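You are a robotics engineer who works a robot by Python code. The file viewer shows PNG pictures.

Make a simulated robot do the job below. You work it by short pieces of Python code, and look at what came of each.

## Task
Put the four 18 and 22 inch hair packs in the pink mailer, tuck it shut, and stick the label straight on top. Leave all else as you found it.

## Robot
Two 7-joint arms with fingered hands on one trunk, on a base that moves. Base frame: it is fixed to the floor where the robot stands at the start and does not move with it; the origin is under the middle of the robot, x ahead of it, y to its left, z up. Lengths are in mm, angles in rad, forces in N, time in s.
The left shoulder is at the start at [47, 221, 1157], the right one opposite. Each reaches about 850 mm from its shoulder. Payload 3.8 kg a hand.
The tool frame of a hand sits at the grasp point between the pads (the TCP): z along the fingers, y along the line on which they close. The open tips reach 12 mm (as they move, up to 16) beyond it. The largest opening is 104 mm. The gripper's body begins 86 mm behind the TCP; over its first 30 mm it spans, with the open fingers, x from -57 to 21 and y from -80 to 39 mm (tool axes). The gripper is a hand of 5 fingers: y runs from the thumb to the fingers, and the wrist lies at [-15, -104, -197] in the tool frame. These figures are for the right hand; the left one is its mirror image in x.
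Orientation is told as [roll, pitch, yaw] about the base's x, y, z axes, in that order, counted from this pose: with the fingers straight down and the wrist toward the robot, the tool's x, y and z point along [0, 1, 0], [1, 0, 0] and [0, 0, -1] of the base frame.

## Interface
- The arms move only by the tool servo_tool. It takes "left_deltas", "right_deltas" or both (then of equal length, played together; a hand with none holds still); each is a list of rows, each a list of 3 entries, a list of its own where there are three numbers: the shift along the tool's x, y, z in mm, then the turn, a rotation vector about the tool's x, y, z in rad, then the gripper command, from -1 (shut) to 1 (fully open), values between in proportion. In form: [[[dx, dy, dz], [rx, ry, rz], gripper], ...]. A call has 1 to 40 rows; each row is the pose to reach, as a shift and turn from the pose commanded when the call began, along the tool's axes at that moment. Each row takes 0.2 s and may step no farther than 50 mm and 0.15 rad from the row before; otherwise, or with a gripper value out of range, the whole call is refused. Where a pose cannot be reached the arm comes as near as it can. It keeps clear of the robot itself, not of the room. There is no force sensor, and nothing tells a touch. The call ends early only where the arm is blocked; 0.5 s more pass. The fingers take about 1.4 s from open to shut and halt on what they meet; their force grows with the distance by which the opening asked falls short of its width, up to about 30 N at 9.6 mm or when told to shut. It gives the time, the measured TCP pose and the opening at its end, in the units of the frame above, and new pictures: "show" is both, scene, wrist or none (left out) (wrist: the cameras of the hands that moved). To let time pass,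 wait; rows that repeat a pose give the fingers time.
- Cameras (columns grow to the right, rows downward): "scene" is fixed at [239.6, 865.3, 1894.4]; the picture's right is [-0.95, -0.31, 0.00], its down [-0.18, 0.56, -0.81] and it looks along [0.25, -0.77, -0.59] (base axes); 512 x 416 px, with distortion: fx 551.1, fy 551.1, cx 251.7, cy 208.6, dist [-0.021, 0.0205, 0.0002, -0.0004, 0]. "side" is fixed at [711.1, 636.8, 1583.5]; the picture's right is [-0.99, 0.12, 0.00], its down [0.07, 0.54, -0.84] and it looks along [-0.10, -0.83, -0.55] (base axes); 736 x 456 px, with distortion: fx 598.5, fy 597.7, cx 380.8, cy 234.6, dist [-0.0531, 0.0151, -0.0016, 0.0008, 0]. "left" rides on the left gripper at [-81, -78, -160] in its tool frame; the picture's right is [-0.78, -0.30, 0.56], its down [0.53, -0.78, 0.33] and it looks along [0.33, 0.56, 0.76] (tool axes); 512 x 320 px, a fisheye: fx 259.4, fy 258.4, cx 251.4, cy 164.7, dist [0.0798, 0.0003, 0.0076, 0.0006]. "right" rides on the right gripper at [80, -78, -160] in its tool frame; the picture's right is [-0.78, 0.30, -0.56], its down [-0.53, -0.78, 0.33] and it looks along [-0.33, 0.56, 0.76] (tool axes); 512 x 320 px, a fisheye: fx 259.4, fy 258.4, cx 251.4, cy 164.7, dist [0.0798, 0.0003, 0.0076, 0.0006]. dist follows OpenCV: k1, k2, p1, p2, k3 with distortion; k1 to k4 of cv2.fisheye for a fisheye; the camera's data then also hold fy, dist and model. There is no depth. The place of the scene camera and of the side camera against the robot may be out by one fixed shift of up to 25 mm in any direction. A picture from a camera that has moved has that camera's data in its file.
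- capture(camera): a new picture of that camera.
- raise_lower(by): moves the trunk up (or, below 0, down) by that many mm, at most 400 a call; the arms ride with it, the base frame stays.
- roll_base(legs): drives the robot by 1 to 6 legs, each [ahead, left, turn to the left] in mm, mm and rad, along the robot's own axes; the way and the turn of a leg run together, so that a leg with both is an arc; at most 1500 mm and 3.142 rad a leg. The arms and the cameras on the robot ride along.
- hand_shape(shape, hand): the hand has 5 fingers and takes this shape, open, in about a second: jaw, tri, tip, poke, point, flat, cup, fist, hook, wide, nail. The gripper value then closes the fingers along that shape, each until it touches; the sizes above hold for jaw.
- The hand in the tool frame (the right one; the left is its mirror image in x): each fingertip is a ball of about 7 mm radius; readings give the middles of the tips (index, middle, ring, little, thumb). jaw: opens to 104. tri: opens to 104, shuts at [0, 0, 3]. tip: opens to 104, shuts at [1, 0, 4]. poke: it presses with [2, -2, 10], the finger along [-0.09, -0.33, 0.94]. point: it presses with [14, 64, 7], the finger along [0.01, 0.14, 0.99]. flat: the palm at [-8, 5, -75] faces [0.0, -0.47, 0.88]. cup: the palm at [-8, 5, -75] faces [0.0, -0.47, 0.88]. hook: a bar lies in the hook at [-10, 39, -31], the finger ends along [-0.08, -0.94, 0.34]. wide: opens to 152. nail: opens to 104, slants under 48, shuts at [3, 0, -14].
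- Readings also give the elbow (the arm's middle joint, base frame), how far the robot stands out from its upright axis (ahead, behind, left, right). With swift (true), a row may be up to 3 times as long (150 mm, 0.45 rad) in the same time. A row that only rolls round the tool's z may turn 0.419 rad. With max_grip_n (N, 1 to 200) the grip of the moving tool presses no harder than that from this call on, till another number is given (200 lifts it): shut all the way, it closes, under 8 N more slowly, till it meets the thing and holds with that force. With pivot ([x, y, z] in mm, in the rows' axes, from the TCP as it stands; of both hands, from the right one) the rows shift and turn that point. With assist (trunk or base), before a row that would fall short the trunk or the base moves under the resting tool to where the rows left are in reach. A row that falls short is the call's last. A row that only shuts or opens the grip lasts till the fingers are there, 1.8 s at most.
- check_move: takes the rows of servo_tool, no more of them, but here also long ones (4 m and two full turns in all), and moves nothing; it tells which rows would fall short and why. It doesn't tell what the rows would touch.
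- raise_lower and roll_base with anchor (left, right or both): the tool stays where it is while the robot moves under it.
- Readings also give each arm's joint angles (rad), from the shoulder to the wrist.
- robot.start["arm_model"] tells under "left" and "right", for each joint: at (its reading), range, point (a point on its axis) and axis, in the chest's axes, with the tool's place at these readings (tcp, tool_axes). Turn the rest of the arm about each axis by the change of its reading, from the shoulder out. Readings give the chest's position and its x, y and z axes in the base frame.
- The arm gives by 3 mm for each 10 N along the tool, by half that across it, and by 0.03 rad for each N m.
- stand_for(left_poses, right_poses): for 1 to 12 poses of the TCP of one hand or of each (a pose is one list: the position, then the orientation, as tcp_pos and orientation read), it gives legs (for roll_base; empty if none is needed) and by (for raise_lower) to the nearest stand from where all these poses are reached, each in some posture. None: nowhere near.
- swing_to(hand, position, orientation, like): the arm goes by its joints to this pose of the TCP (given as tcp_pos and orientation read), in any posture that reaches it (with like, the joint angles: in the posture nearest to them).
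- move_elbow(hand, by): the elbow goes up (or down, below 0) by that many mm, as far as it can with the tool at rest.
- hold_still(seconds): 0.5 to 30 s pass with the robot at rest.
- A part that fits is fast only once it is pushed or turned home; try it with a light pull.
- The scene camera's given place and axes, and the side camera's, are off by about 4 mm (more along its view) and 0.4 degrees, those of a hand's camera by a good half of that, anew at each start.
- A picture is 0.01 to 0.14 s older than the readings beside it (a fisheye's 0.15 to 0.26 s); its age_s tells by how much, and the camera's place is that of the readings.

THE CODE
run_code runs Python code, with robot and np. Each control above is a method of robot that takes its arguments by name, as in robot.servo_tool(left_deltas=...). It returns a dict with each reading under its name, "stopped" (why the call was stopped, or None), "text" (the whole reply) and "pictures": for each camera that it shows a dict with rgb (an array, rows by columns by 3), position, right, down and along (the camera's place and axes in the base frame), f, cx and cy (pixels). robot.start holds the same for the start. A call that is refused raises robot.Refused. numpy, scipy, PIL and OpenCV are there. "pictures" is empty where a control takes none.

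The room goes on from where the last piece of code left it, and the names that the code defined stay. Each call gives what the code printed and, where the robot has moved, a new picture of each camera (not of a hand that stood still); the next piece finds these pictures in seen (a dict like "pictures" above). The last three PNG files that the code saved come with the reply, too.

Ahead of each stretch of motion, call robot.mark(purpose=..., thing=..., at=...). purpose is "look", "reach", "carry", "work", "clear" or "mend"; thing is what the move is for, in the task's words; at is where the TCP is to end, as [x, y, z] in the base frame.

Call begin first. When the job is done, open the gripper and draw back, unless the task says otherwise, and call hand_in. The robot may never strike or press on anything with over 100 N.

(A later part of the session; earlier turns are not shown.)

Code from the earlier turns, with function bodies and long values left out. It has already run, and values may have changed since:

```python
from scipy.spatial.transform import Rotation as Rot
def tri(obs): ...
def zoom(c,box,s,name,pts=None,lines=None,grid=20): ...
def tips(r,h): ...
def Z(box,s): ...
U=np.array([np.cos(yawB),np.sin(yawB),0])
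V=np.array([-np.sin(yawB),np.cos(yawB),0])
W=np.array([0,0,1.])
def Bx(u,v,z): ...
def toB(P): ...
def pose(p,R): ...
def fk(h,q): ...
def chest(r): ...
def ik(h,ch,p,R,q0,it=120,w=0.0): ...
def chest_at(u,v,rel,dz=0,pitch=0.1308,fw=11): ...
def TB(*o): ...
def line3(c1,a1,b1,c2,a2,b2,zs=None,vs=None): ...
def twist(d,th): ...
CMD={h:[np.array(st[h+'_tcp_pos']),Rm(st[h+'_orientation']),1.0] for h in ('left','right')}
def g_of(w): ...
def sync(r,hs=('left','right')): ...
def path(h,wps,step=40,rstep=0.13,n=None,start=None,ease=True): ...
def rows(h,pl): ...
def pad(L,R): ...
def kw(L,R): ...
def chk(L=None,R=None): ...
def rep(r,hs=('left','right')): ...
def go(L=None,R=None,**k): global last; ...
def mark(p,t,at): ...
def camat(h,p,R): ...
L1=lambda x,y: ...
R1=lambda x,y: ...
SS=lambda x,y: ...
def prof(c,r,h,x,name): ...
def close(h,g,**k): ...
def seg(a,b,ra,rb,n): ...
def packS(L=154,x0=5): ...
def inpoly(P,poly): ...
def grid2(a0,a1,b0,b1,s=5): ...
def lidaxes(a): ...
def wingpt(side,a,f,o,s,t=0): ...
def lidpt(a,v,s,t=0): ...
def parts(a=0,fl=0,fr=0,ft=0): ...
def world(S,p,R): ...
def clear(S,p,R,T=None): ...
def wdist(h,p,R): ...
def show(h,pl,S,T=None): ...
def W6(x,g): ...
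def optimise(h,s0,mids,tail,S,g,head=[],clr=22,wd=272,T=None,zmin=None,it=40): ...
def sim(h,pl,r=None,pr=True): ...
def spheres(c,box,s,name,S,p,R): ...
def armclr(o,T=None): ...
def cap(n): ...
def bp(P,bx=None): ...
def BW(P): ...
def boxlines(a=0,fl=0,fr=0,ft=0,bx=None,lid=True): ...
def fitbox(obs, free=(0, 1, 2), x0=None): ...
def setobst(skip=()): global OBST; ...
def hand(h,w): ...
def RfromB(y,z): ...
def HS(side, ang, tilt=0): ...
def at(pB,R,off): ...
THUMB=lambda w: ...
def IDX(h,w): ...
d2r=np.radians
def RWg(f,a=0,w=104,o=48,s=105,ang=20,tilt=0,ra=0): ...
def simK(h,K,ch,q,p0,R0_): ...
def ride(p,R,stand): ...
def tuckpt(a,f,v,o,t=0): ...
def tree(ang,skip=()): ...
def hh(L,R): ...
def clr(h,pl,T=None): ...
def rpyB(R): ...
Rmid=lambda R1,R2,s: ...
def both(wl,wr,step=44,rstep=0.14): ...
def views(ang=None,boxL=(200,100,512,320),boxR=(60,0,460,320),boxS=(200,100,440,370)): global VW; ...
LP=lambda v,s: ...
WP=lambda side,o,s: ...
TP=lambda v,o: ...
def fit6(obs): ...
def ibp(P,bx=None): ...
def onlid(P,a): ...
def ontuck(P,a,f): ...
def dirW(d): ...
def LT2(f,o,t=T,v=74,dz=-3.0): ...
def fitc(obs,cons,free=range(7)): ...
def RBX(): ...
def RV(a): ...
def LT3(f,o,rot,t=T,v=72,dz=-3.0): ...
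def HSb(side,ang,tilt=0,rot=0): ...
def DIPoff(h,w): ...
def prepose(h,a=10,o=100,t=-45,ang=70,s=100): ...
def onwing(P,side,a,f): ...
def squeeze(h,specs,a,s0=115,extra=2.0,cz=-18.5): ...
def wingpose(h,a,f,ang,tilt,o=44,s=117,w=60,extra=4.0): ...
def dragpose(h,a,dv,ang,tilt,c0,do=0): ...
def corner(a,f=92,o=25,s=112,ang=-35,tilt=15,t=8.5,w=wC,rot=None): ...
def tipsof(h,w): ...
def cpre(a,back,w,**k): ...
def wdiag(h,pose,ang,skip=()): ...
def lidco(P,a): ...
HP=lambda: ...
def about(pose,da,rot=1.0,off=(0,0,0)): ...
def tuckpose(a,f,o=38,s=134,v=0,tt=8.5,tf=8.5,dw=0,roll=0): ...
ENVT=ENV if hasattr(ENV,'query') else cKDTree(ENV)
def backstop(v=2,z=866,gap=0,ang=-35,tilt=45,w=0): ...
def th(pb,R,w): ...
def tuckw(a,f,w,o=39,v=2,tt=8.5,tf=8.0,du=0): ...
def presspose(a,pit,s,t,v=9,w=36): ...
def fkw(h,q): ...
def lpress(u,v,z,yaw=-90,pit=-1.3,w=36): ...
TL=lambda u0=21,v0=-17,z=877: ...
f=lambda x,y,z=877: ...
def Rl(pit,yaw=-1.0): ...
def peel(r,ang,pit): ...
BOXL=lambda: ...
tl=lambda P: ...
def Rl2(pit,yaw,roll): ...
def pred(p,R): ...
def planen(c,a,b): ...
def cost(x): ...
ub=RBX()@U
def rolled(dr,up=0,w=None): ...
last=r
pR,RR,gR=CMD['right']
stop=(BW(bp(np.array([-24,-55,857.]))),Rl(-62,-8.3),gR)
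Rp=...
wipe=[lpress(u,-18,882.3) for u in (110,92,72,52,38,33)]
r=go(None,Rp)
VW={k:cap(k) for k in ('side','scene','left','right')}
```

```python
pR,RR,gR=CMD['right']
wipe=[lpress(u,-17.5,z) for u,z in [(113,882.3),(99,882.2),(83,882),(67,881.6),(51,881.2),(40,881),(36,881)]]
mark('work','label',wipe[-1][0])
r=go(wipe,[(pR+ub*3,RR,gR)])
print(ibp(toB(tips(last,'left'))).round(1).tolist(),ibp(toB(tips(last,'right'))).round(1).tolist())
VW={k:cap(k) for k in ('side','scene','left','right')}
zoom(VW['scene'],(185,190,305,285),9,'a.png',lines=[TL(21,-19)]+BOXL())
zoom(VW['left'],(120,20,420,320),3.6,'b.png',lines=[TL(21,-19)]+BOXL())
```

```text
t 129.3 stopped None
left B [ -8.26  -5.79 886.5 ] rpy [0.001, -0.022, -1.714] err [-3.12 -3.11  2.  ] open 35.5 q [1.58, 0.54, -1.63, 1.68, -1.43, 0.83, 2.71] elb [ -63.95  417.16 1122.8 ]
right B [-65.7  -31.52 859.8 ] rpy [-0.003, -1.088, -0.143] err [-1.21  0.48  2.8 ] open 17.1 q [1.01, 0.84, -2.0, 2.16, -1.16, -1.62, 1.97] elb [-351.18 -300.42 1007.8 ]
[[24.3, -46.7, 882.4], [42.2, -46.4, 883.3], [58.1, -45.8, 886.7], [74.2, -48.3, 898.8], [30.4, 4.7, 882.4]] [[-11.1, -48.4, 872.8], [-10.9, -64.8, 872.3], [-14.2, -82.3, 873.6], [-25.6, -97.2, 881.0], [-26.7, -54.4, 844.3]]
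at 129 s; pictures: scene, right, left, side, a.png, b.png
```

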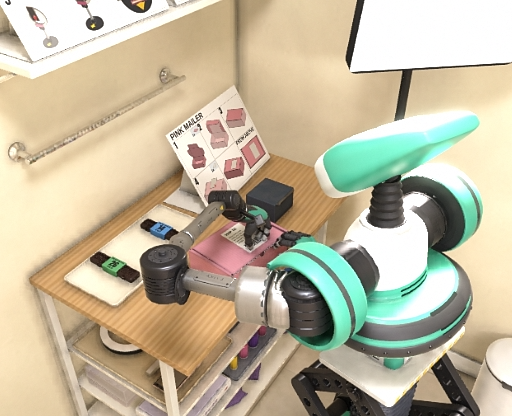

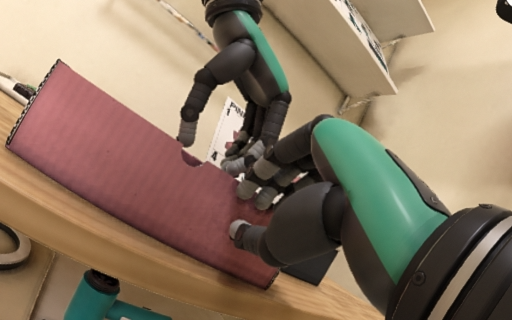

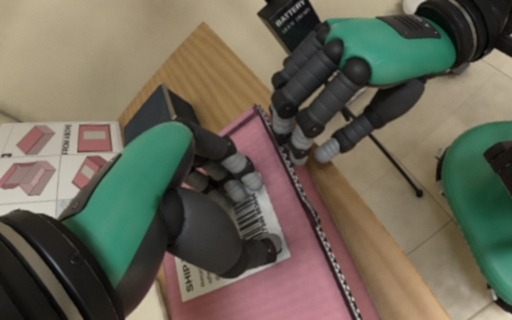

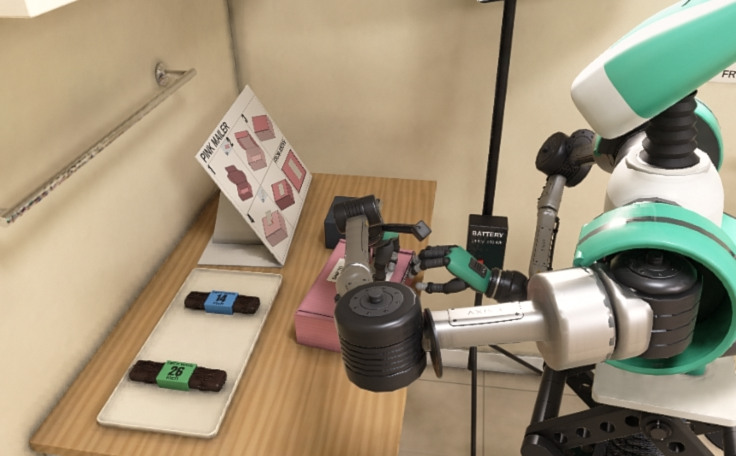

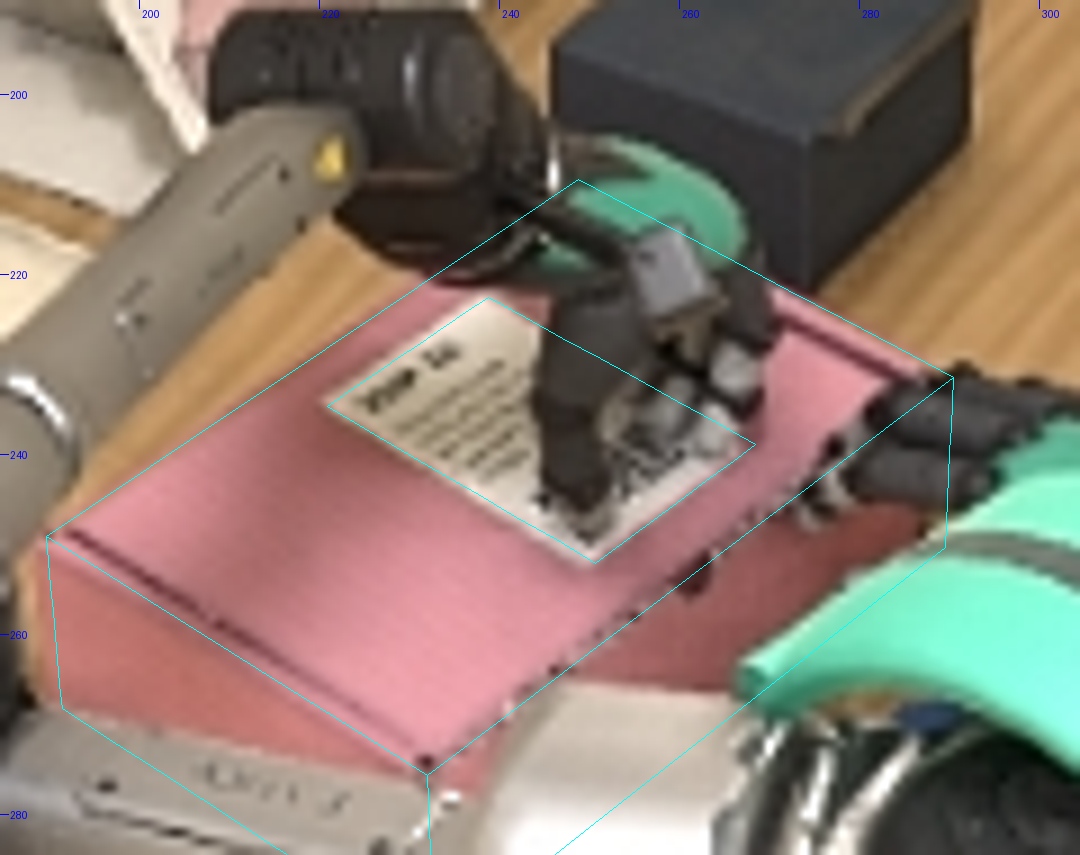

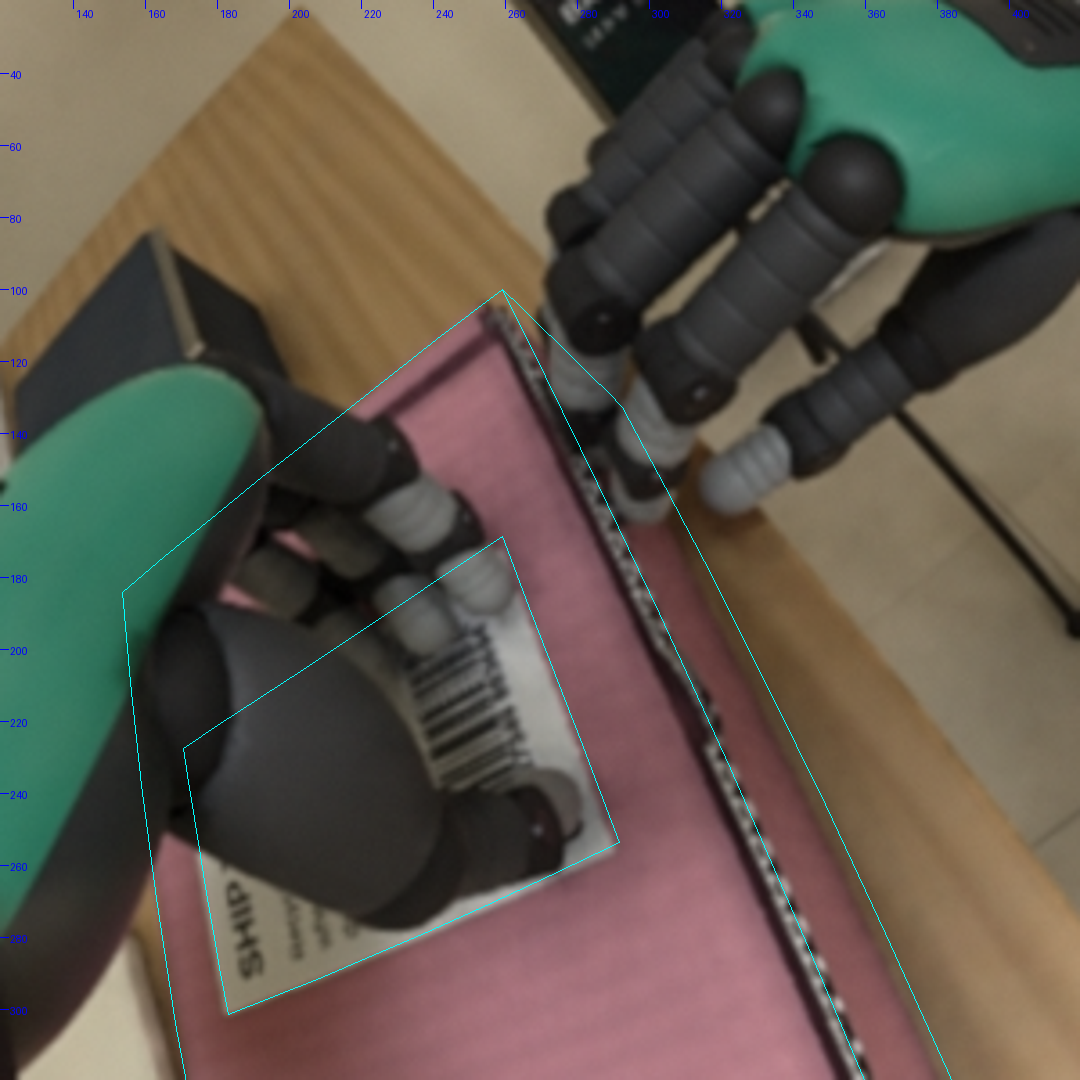

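```python
pL,RL,gL=CMD['left']; pR,RR,gR=CMD['right']
endL=(Bx(10,230,1020),RL,1.0)
L=path('left',[(pL+W*22+V*3,RL,gL),(Bx(0,90,980),RL,g_of(70)),endL],step=38)
Rp=[(pR+U*d-W*dz+V*dv,Rot.from_euler('z',d2r(y)).as_matrix()@RR,gR) for d,dz,dv,y in [(0,2,0,0),(3,4,0,0.5),(10,4,0,2),(19,4,0,4),(28,4,0,6),(34,4,0,7.5),(36,4,0,8)]]
print(len(L),hh(L,Rp).round(0),clr('left',L).round(0),clr('right',Rp,ENVT).round(0)); o=sim('left',L[::2]+L[-1:]); chk(L,Rp)
mark('mend','pink mailer',Rp[-1][0])
r=go(L,Rp)
VW={k:cap(k) for k in ('side','scene','left','right')}
zoom(VW['scene'],(165,175,305,295),7.5,'a.png')
zoom(VW['side'],(260,190,440,370),6,'b.png')
```

```text
9 [ 33.  50.  67.  88. 114. 142. 172. 202. 216.] [ 15.  46.  68.  85. 101. 114. 124. 132. 136.] [26. 23. 23. 20. 20. 20. 20.]
[1.6, 0.55, -1.62, 1.69, -1.4, 0.86, 2.71] 0 elb [ -62.48  421.21 1129.45] wr [  25.49  105.35 1098.95]
[1.68, 0.71, -1.55, 1.81, -1.31, 0.96, 2.68] 0 elb [ -74.2   465.09 1150.75] wr [  27.81  151.99 1151.47]
[1.71, 0.91, -1.5, 1.91, -1.21, 1.05, 2.6] 0 elb [-100.09  516.93 1159.9 ] wr [  31.84  216.17 1183.8 ]
[1.72, 1.1, -1.45, 1.96, -1.11, 1.15, 2.47] 0 elb [-135.06  561.89 1163.56] wr [  36.64  284.23 1206.71]
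[1.72, 1.24, -1.42, 1.97, -1.04, 1.23, 2.36] 0 elb [-163.89  588.56 1163.45] wr [  40.59  335.61 1214.81]
[1.72, 1.24, -1.42, 1.97, -1.04, 1.23, 2.36] 0 elb [-163.89  588.56 1163.45] wr [  40.59  335.61 1214.81]
every row is in reach
left fingertips at the last pose, as now bent (base frame): [[651.0, -55.0, 1018.0], [666.0, -62.0, 1018.0], [681.0, -68.0, 1022.0], [695.0, -76.0, 1034.0], [676.0, -10.0, 1018.0]]
right fingertips at the last pose, as now bent (base frame): [[573.0, -274.0, 867.0], [569.0, -290.0, 867.0], [562.0, -306.0, 868.0], [547.0, -317.0, 875.0], [556.0, -276.0, 839.0]]
t 131.6 stopped None
left B [   7.26  229.21 1021.1 ] rpy [0.004, -0.026, -1.712] err [-2.74 -0.79  1.1 ] open 98.0 q [1.71, 1.24, -1.4, 1.98, -1.05, 1.23, 2.37] elb [-163.07  587.8  1161.6 ]
right B [-29.38 -32.75 854.5 ] rpy [0.005, -1.083, -0.012] err [-0.89 -0.74  1.5 ] open 16.1 q [1.11, 0.87, -2.02, 2.09, -1.15, -1.42, 2.1] elb [-342.93 -311.22 1027.1 ]
at 132 s; pictures: scene, right, left, side, a.png, b.png
```

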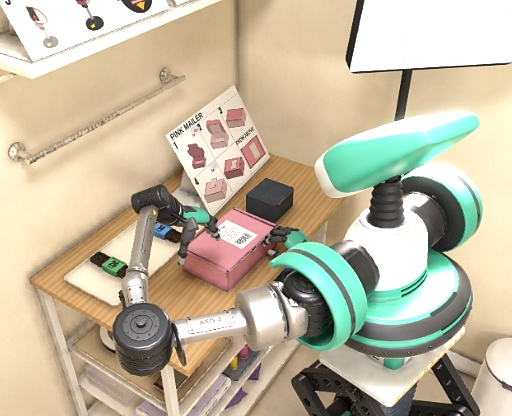

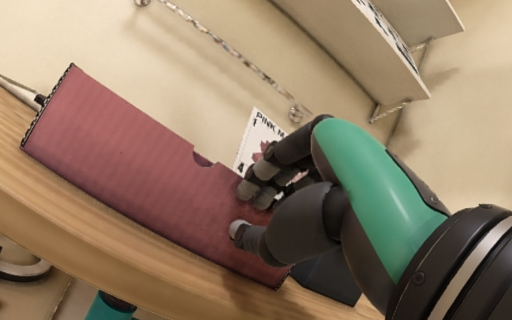

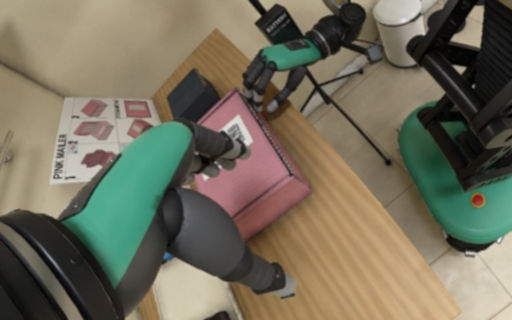

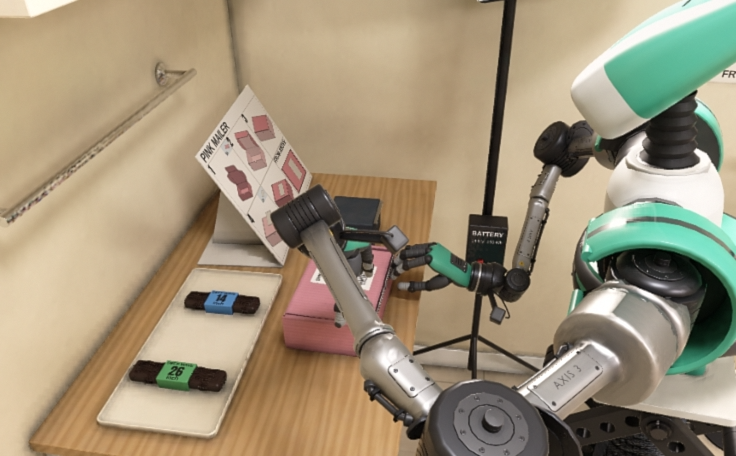

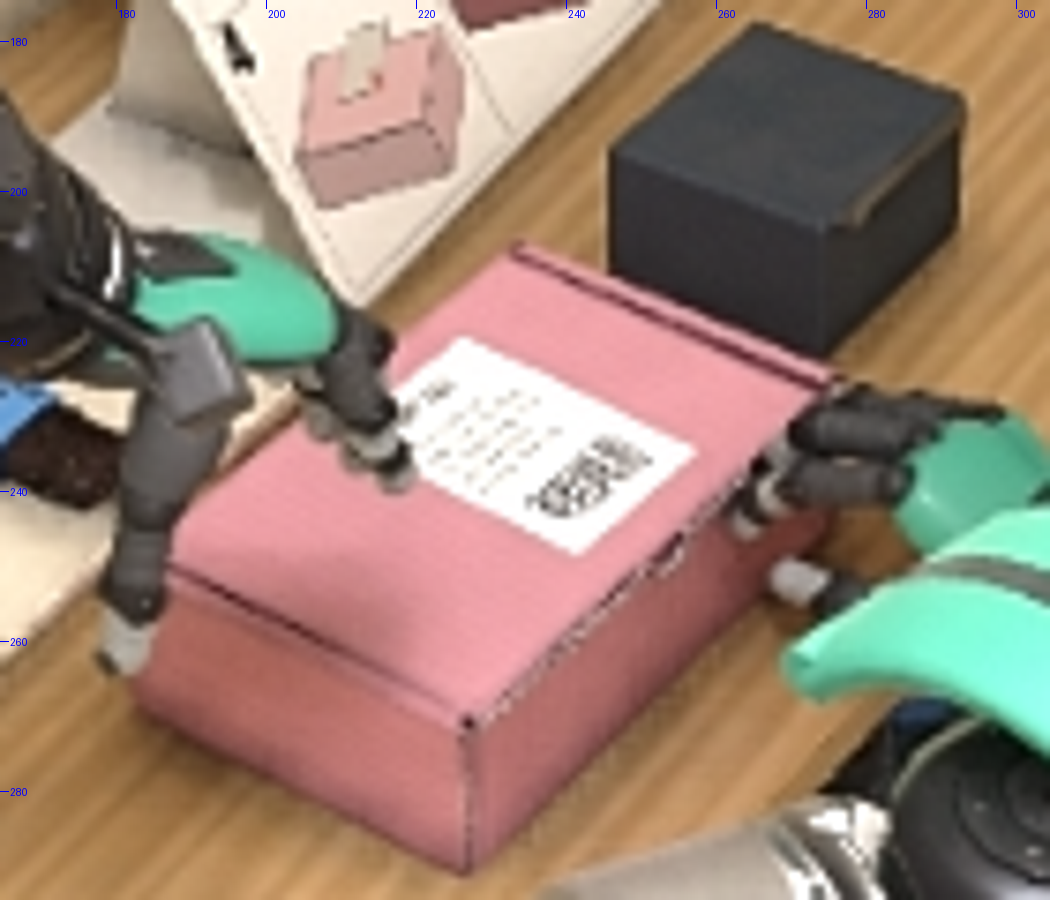

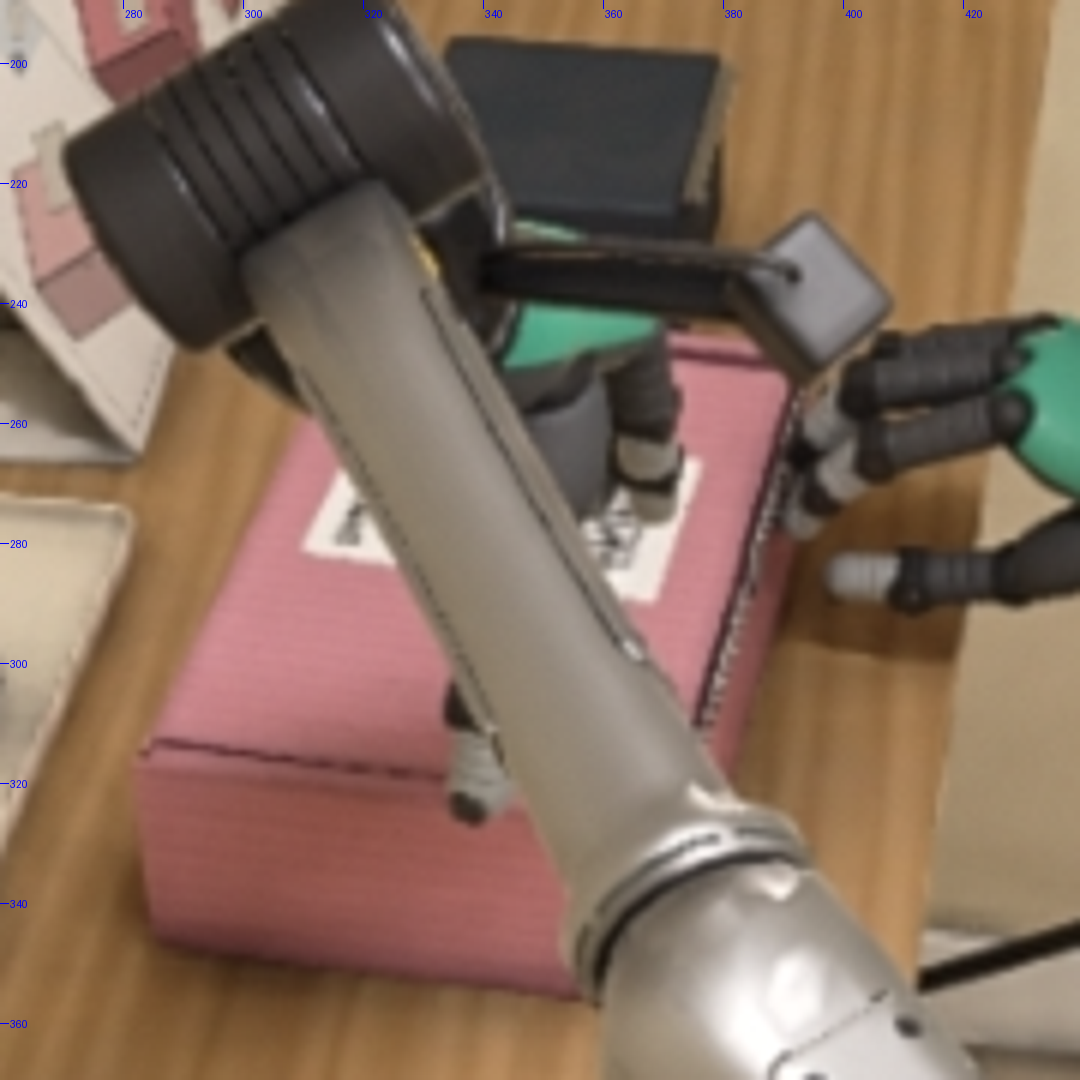

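```python
pR,RR,gR=CMD['right']
endR=(Bx(-75,-130,1000),Rl(-35,0),1.0)
Rp=path('right',[(pR-U*26+W*14-V*6,Rmid(RR,endR[1],0.12),g_of(24)),(Bx(-75,-85,940),Rmid(RR,endR[1],0.6),g_of(70)),endR],step=32)
print(len(Rp),clr('right',Rp,ENVT).round(0)); o=sim('right',Rp[::2]+Rp[-1:]); chk(None,Rp)
mark('clear','pink mailer',endR[0])
r=go(None,Rp)
VW={k:cap(k) for k in ('side','scene','left','right')}
zoom(VW['scene'],(165,175,305,295),7.5,'a.png')
zoom(VW['right'],(0,60,330,320),3.5,'b.png')
zoom(VW['left'],(170,60,340,250),5.5,'c.png')
```

```text
8 [ 26.  44.  62.  82. 103. 124. 147. 157.]
[1.11, 0.91, -2.03, 2.15, -1.14, -1.41, 2.08] 0 elb [-354.39 -315.65 1034.73] wr [-265.86  -48.04  864.51]
[1.22, 1.15, -2.04, 2.42, -0.98, -1.27, 1.97] 0 elb [-400.88 -346.31 1079.06] wr [-289.23  -71.64  935.82]
[1.92, 1.22, -2.55, 2.49, -0.73, -1.14, 2.08] 30 elb [-405.27 -357.69 1158.26] wr [-269.75 -111.66  986.41]
[2.33, 1.53, -2.55, 2.49, -0.09, -0.66, 1.6] 49 elb [-489.54 -360.09 1153.85] wr [-235.63 -167.23 1071.66]
[2.43, 1.58, -2.55, 2.49, 0.18, -0.63, 1.37] 48 elb [-501.31 -358.35 1147.34] wr [-231.55 -176.32 1097.2 ]
right hand would fall short: row 4, 5, 6, 7, 8 (row 4: joint 4 at its end (1 is at the shoulder); short by 6.0 mm and 0.017 rad; the last pose is in reach with the trunk moved by 100.0 mm; with assist the robot looks for a place from which the rows are in reach)
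right fingertips at the last pose, as now bent (base frame): [[505.0, -357.0, 1006.0], [501.0, -374.0, 1006.0], [495.0, -390.0, 1009.0], [485.0, -402.0, 1021.0], [479.0, -356.0, 989.0]]
t 133.1 stopped None
right B [-73.65 -70.52 918.9 ] rpy [0.003, -0.872, -0.003] err [  1.35  59.48 -81.1 ] open 54.4 q [1.25, 1.27, -1.98, 2.51, -0.89, -1.18, 1.92] elb [-430.54 -353.94 1093.2 ]
at 133 s; pictures: scene, right, left, side, a.png, b.png, c.png
```

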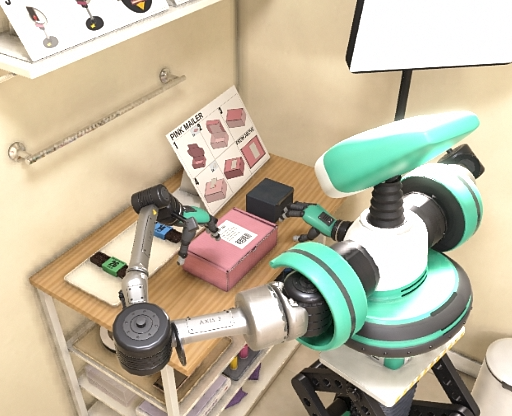

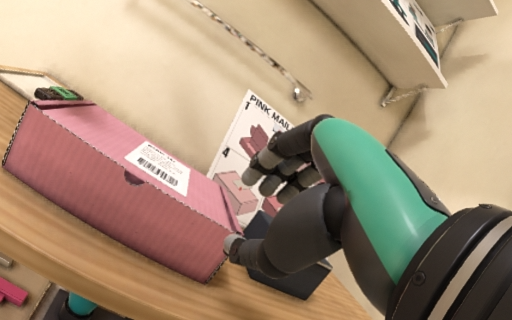

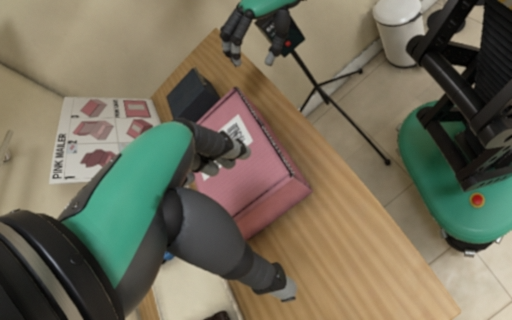

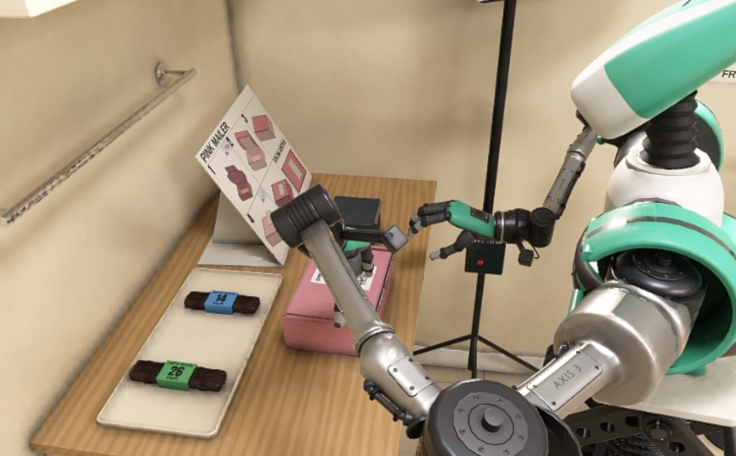

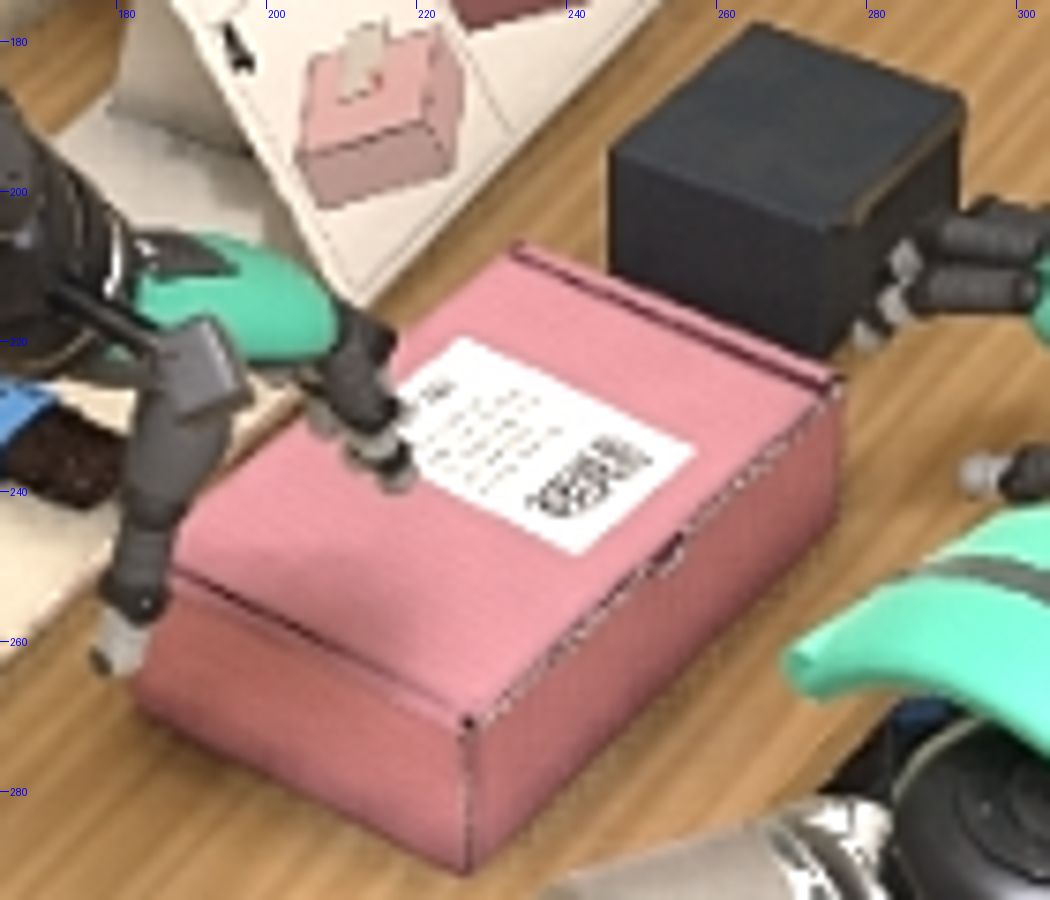

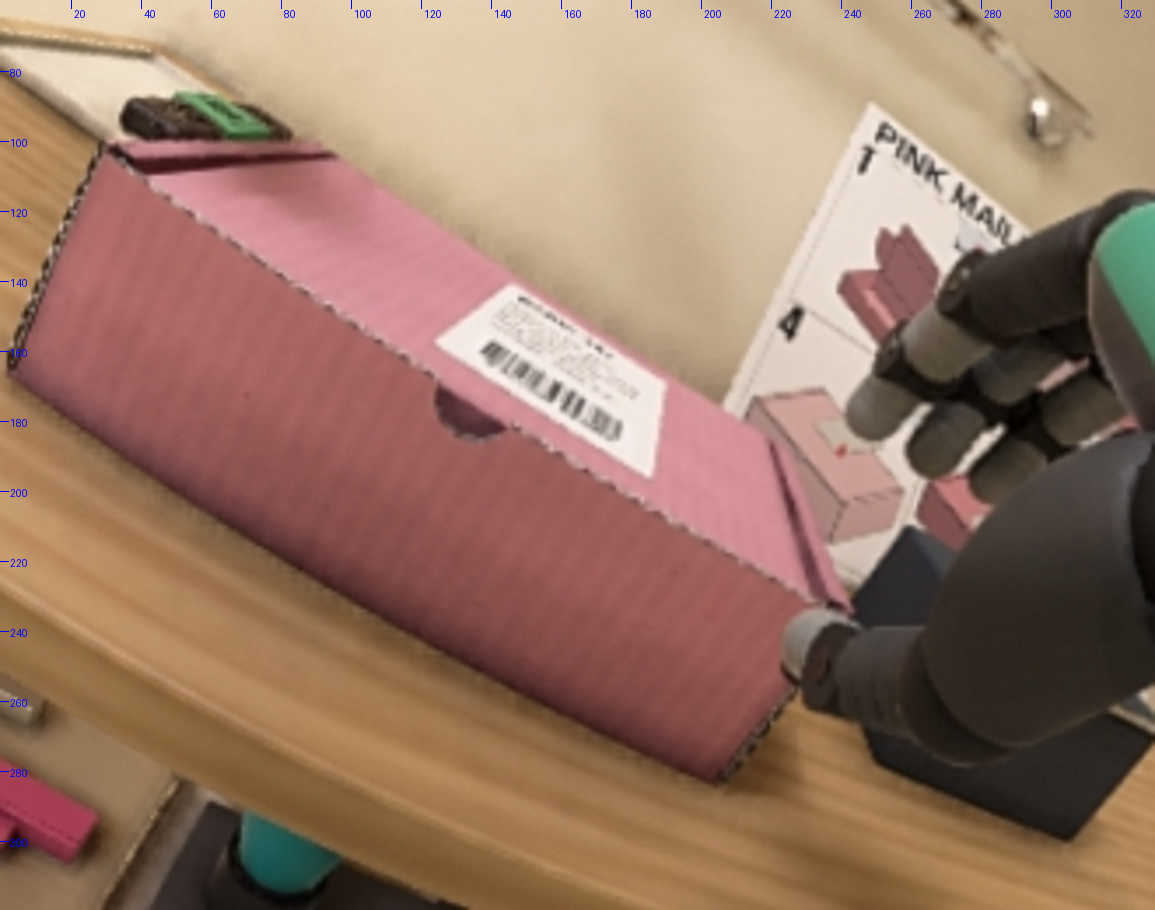

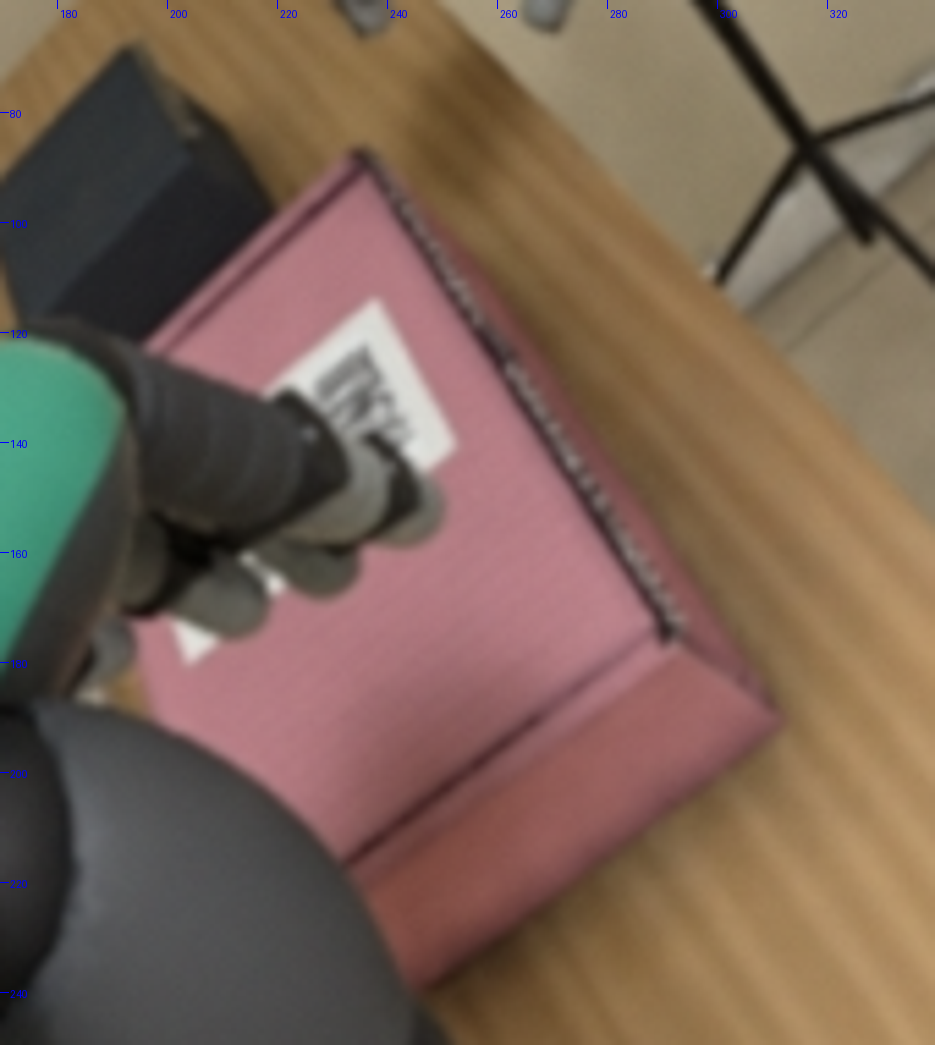

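```python
print(last['text'][:600])
za=Z((165,175),7.5); zb=Z((0,60),3.5); zc2=Z((170,60),5.5)
obs=[(VW['scene'],za(515,240),np.array([157,-125,877.])),(VW['scene'],za(845,378),np.array([-5,-125,877.])),(VW['scene'],za(468,735),np.array([-5,122,877.])),(VW['scene'],za(468,876),np.array([-5,122,805.])),
(VW['right'],zb(103,143),np.array([-5,122,877.])),(VW['right'],zb(335,146),np.array([157,122,877.])),(VW['right'],zb(720,784),np.array([-5,-125,805.])),(VW['right'],zb(8,368),np.array([-5,122,805.])),
(VW['left'],zc2(362,146),np.array([-5,-125,877.])),(VW['left'],zc2(683,642),np.array([-5,122,877.]))]
x=fitc(obs,[],range(3)); BOX=x[:3]; setobst()
for nme,o_ in {'NL':[(VW['scene'],za(580,556)),(VW['right'],zb(435,342)),(VW['left'],zc2(458,442))],'NR':[(VW['scene'],za(697,450)),(VW['right'],zb(653,479)),(VW['left'],zc2(376,296))],
 'FR':[(VW['scene'],za(463,335)),(VW['right'],zb(666,381))],'FL':[(VW['right'],zb(511,283)),(VW['left'],zc2(189,665))]}.items():
    P,res=tri(o_); print(nme,ibp(toB(P)).round(1),res)
```

```text
time: 133.1
left_tcp_pos: [666.0, -34.2, 1020.8]
left_orientation: [0.003, -0.026, -1.983]
left_opening: 101.8
left_shape: jaw
left_fingertips: [[-6.0, 56.9, 2.7], [10.6, 59.3, 4.2], [28.3, 59.5, 0.4], [43.5, 53.6, -17.3], [0.6, -59.3, 1.9]]
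left_joint angles: [1.712, 1.237, -1.401, 1.977, -1.049, 1.229, 2.375]
left_elbow: [595.6, 358.9, 1158.9]
right_tcp_pos: [508.3, -301.5, 918.9]
right_orientation: [0.003, -0.872, -0.271]
right_opening: 54.4
right_shape: jaw
right_fingertips: [[6.1, 35.6, 4.2], [-10.7, 36.1, 3.9], [-27.9, 35.8, 0.5], [-41.7, 36.0, -12.2], [-0.7, -36.6, 2.9]]
right_joint ang
fit [-1.6 11.8] deg [-2.  90.5 87.  87.  91. ] res [ 0.3 -0.5  0.3 -0.2 -0.4 -0.7  0.4 -0.1  0.2  1.3 -3.5  0.2 -2.1  0.6 -0.4 -0.2 -0.8 -0.3 -1.4  0. ]
NL [ 19.4  19.  875.3] [array([ 0.1, -0.5]), array([-1.9,  0.6]), array([-0.3, -0. ])]
NR [ 18.9 -57.  875.5] [array([ 0.2, -0.4]), array([-2. ,  0.6]), array([-0.4, -0.2])]
FR [133.3 -58.2 879.4] [array([ 0.1, -0.2]), array([-0.6,  0.2])]
FL [133.8  18.  878.2] [array([-0.5,  0.2]), array([-0.4, -0.3])]
at 133 s; pictures: none, as the robot has not moved
```

```python
sync(last,('right',)); CMD['right'][2]=g_of(57)
pR,RR,gR=CMD['right']
endR=(Bx(-62,-190,965),RR,1.0)
Rp=path('right',[endR],step=36)
o=sim('right',Rp); print(clr('right',Rp,ENVT).round(0),[round(np.hypot(x[2][3][0]+210,x[2][3][1]+450)) for x in o],[round(np.hypot(x[2][5][0]+210,x[2][5][1]+450)) for x in o])
t=robot.check_move(**kw(None,Rp))['text']; print(t)
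if t.startswith('every row'):
    mark('clear','pink mailer',endR[0]); r=go(None,Rp)
    VW={k:cap(k) for k in ('side','scene','left','right')}
    zoom(VW['scene'],(40,80,360,380),3.4,'a.png')
    zoom(VW['right'],(0,40,330,320),3.4,'b.png')
```

```text
[1.39, 1.32, -2.1, 2.49, -0.9, -1.13, 1.99] 5 elb [-436.99 -358.15 1111.7 ] wr [-287.36 -103.09  966.85]
[1.56, 1.44, -2.22, 2.49, -0.91, -1.0, 2.05] 6 elb [-468.33 -360.72 1130.32] wr [-284.08 -134.07  978.32]
[1.67, 1.58, -2.25, 2.49, -0.91, -0.85, 2.08] 3 elb [-506.53 -357.07 1137.3 ] wr [-282.97 -163.08  993.02]
[1.71, 1.69, -2.21, 2.48, -0.9, -0.7, 2.1] 0 elb [-538.46 -349.66 1138.73] wr [-281.57 -191.51 1006.7 ]
[1.73, 1.74, -2.19, 2.46, -0.91, -0.63, 2.12] 0 elb [-549.24 -346.25 1138.81] wr [-280.25 -204.95 1011.88]
[ 82.  89.  96. 104. 107.] [245, 273, 311, 343, 355] [355, 325, 296, 268, 255]
right hand would fall short: row 2 (row 2: joint 4 at its end (1 is at the shoulder); short by 22.0 mm and 0.0 rad; another posture of the arm reaches the last pose; with assist the robot looks for a place from which the rows are in reach)
right fingertips at the last pose, as now bent (base frame): [[515.0, -421.0, 989.0], [510.0, -438.0, 989.0], [503.0, -453.0, 991.0], [490.0, -464.0, 1000.0], [467.0, -414.0, 934.0]]
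at 133 s; pictures: scene, side
```

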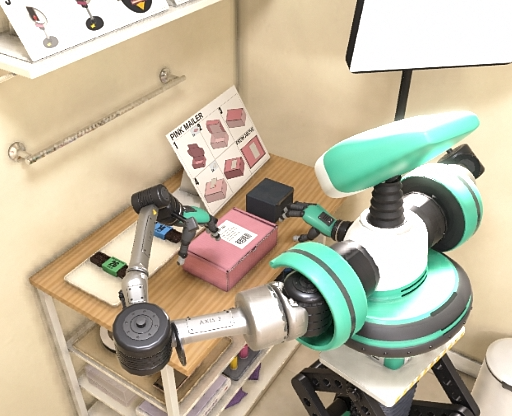

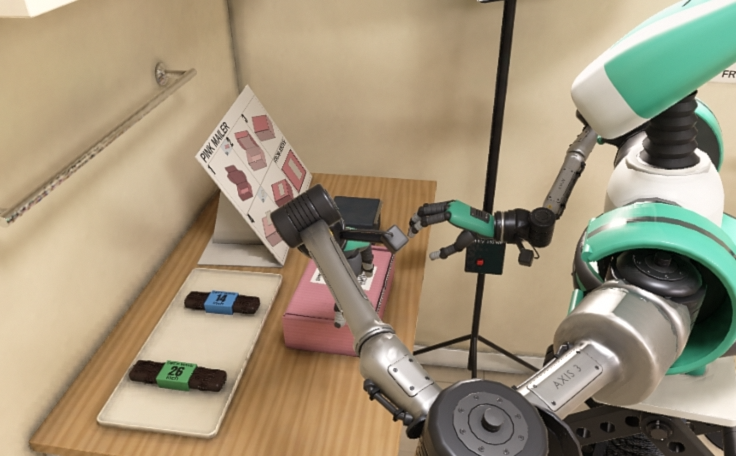

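```python
endR=(Bx(-64,-200,920),RR,1.0)
Rp=path('right',[endR],step=36)
o=sim('right',Rp); print(clr('right',Rp,ENVT).round(0),clr('right',Rp).round(0))
t=robot.check_move(**kw(None,Rp))['text']; print(t)
if t.startswith('every row'):
    mark('clear','pink mailer',endR[0]); r=go(None,Rp)
    VW={k:cap(k) for k in ('side','scene','left','right')}
    zoom(VW['scene'],(40,80,360,380),3.4,'a.png')
    zoom(VW['right'],(0,40,330,320),3.4,'b.png')
```

```text
[1.29, 1.33, -2.01, 2.49, -0.92, -1.11, 1.98] 1 elb [-443.67 -357.7  1106.8 ] wr [-289.91 -103.55  964.69]
[1.32, 1.45, -2.01, 2.47, -0.96, -0.99, 2.06] 0 elb [-473.29 -359.51 1121.27] wr [-288.17 -135.63  966.23]
[1.34, 1.54, -2.0, 2.43, -1.01, -0.88, 2.15] 0 elb [-497.53 -358.13 1132.13] wr [-285.75 -168.    966.52]
[1.36, 1.61, -1.98, 2.38, -1.08, -0.78, 2.26] 0 elb [-516.51 -355.31 1140.16] wr [-283.34 -200.36  966.8 ]
[1.37, 1.64, -1.97, 2.35, -1.11, -0.74, 2.31] 0 elb [-523.33 -353.91 1142.95] wr [-282.25 -214.95  966.89]
[76. 73. 69. 65. 64.] [ 71.  73.  83. 104. 115.]
every row is in reach
right fingertips at the last pose, as now bent (base frame): [[510.0, -430.0, 944.0], [506.0, -447.0, 944.0], [499.0, -463.0, 946.0], [485.0, -473.0, 955.0], [462.0, -423.0, 889.0]]
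t 134.6 stopped None
right B [ -62.82 -200.6   920.4 ] rpy [0.004, -0.873, -0.01] err [ 1.18 -0.6   0.4 ] open 95.0 q [1.28, 1.64, -1.89, 2.35, -1.1, -0.75, 2.31] elb [-520.56 -353.57 1140.5 ]
at 135 s; pictures: scene, right, side, a.png, b.png
```

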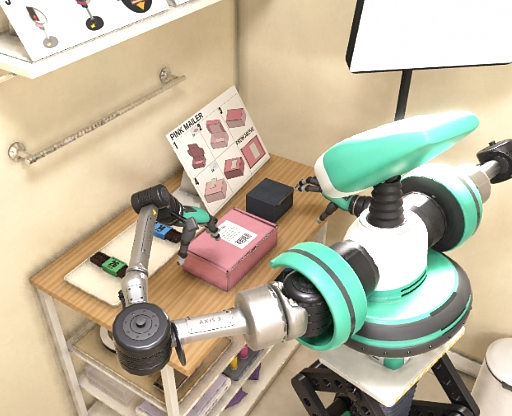

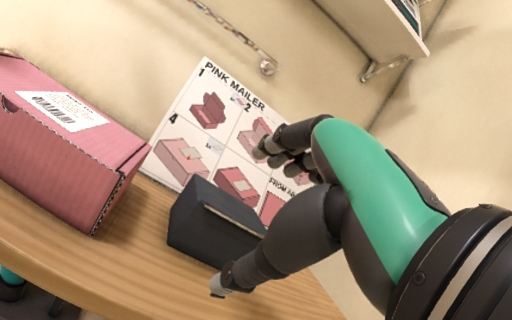

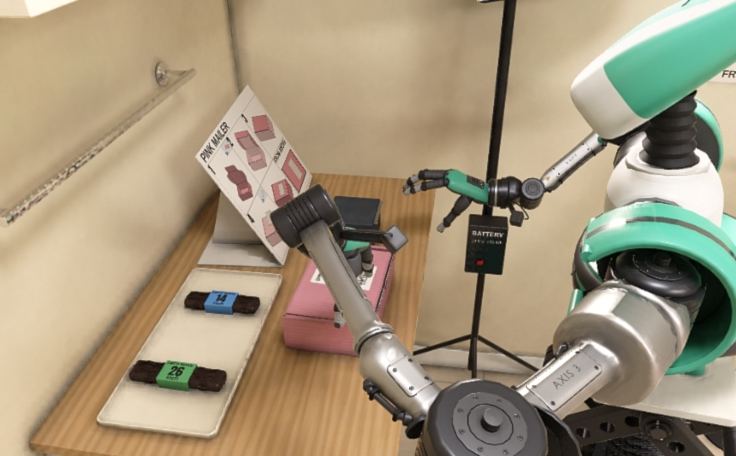

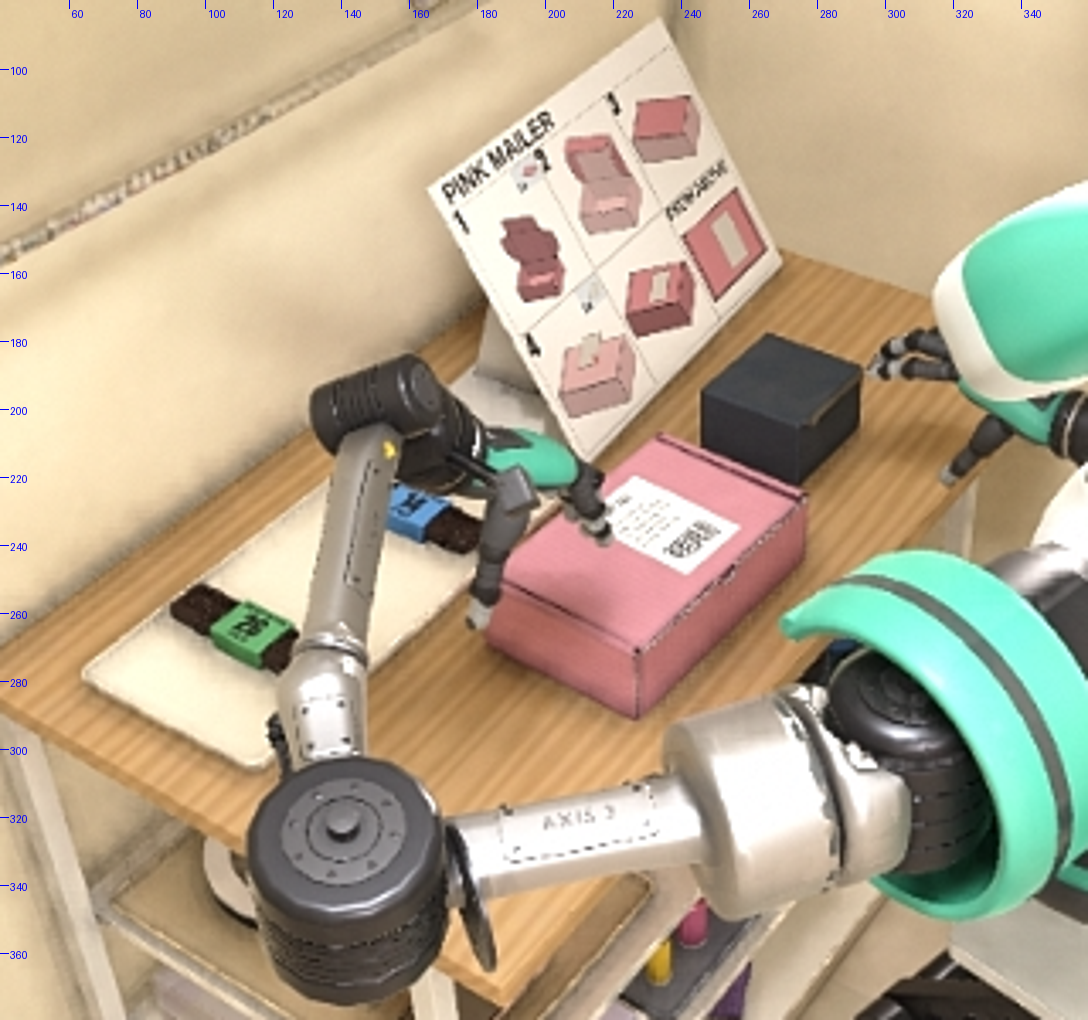

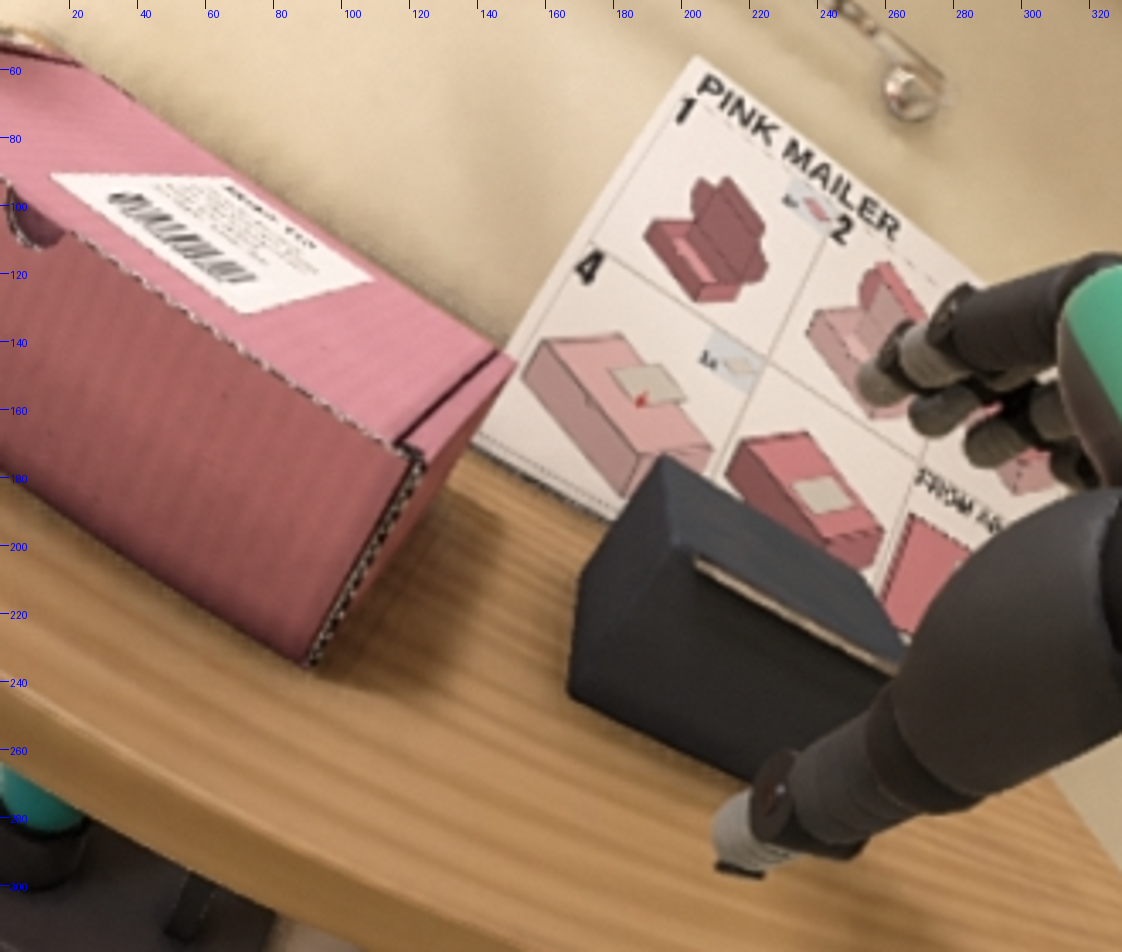

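```python
S0=robot.start['pictures']; print(list(S0))
from PIL import Image
for k,nm in (('scene','a.png'),('side','b.png')):
    a_=S0[k]['rgb']; b_=VW[k]['rgb']; im=np.concatenate([a_,b_],axis=0 if k=='side' else 1)
    Image.fromarray(im.astype(np.uint8)).resize((int(im.shape[1]*1.4),int(im.shape[0]*1.4))).save(nm)
```

```text
['scene', 'right', 'left', 'side']
at 135 s; pictures: a.png, b.png
```

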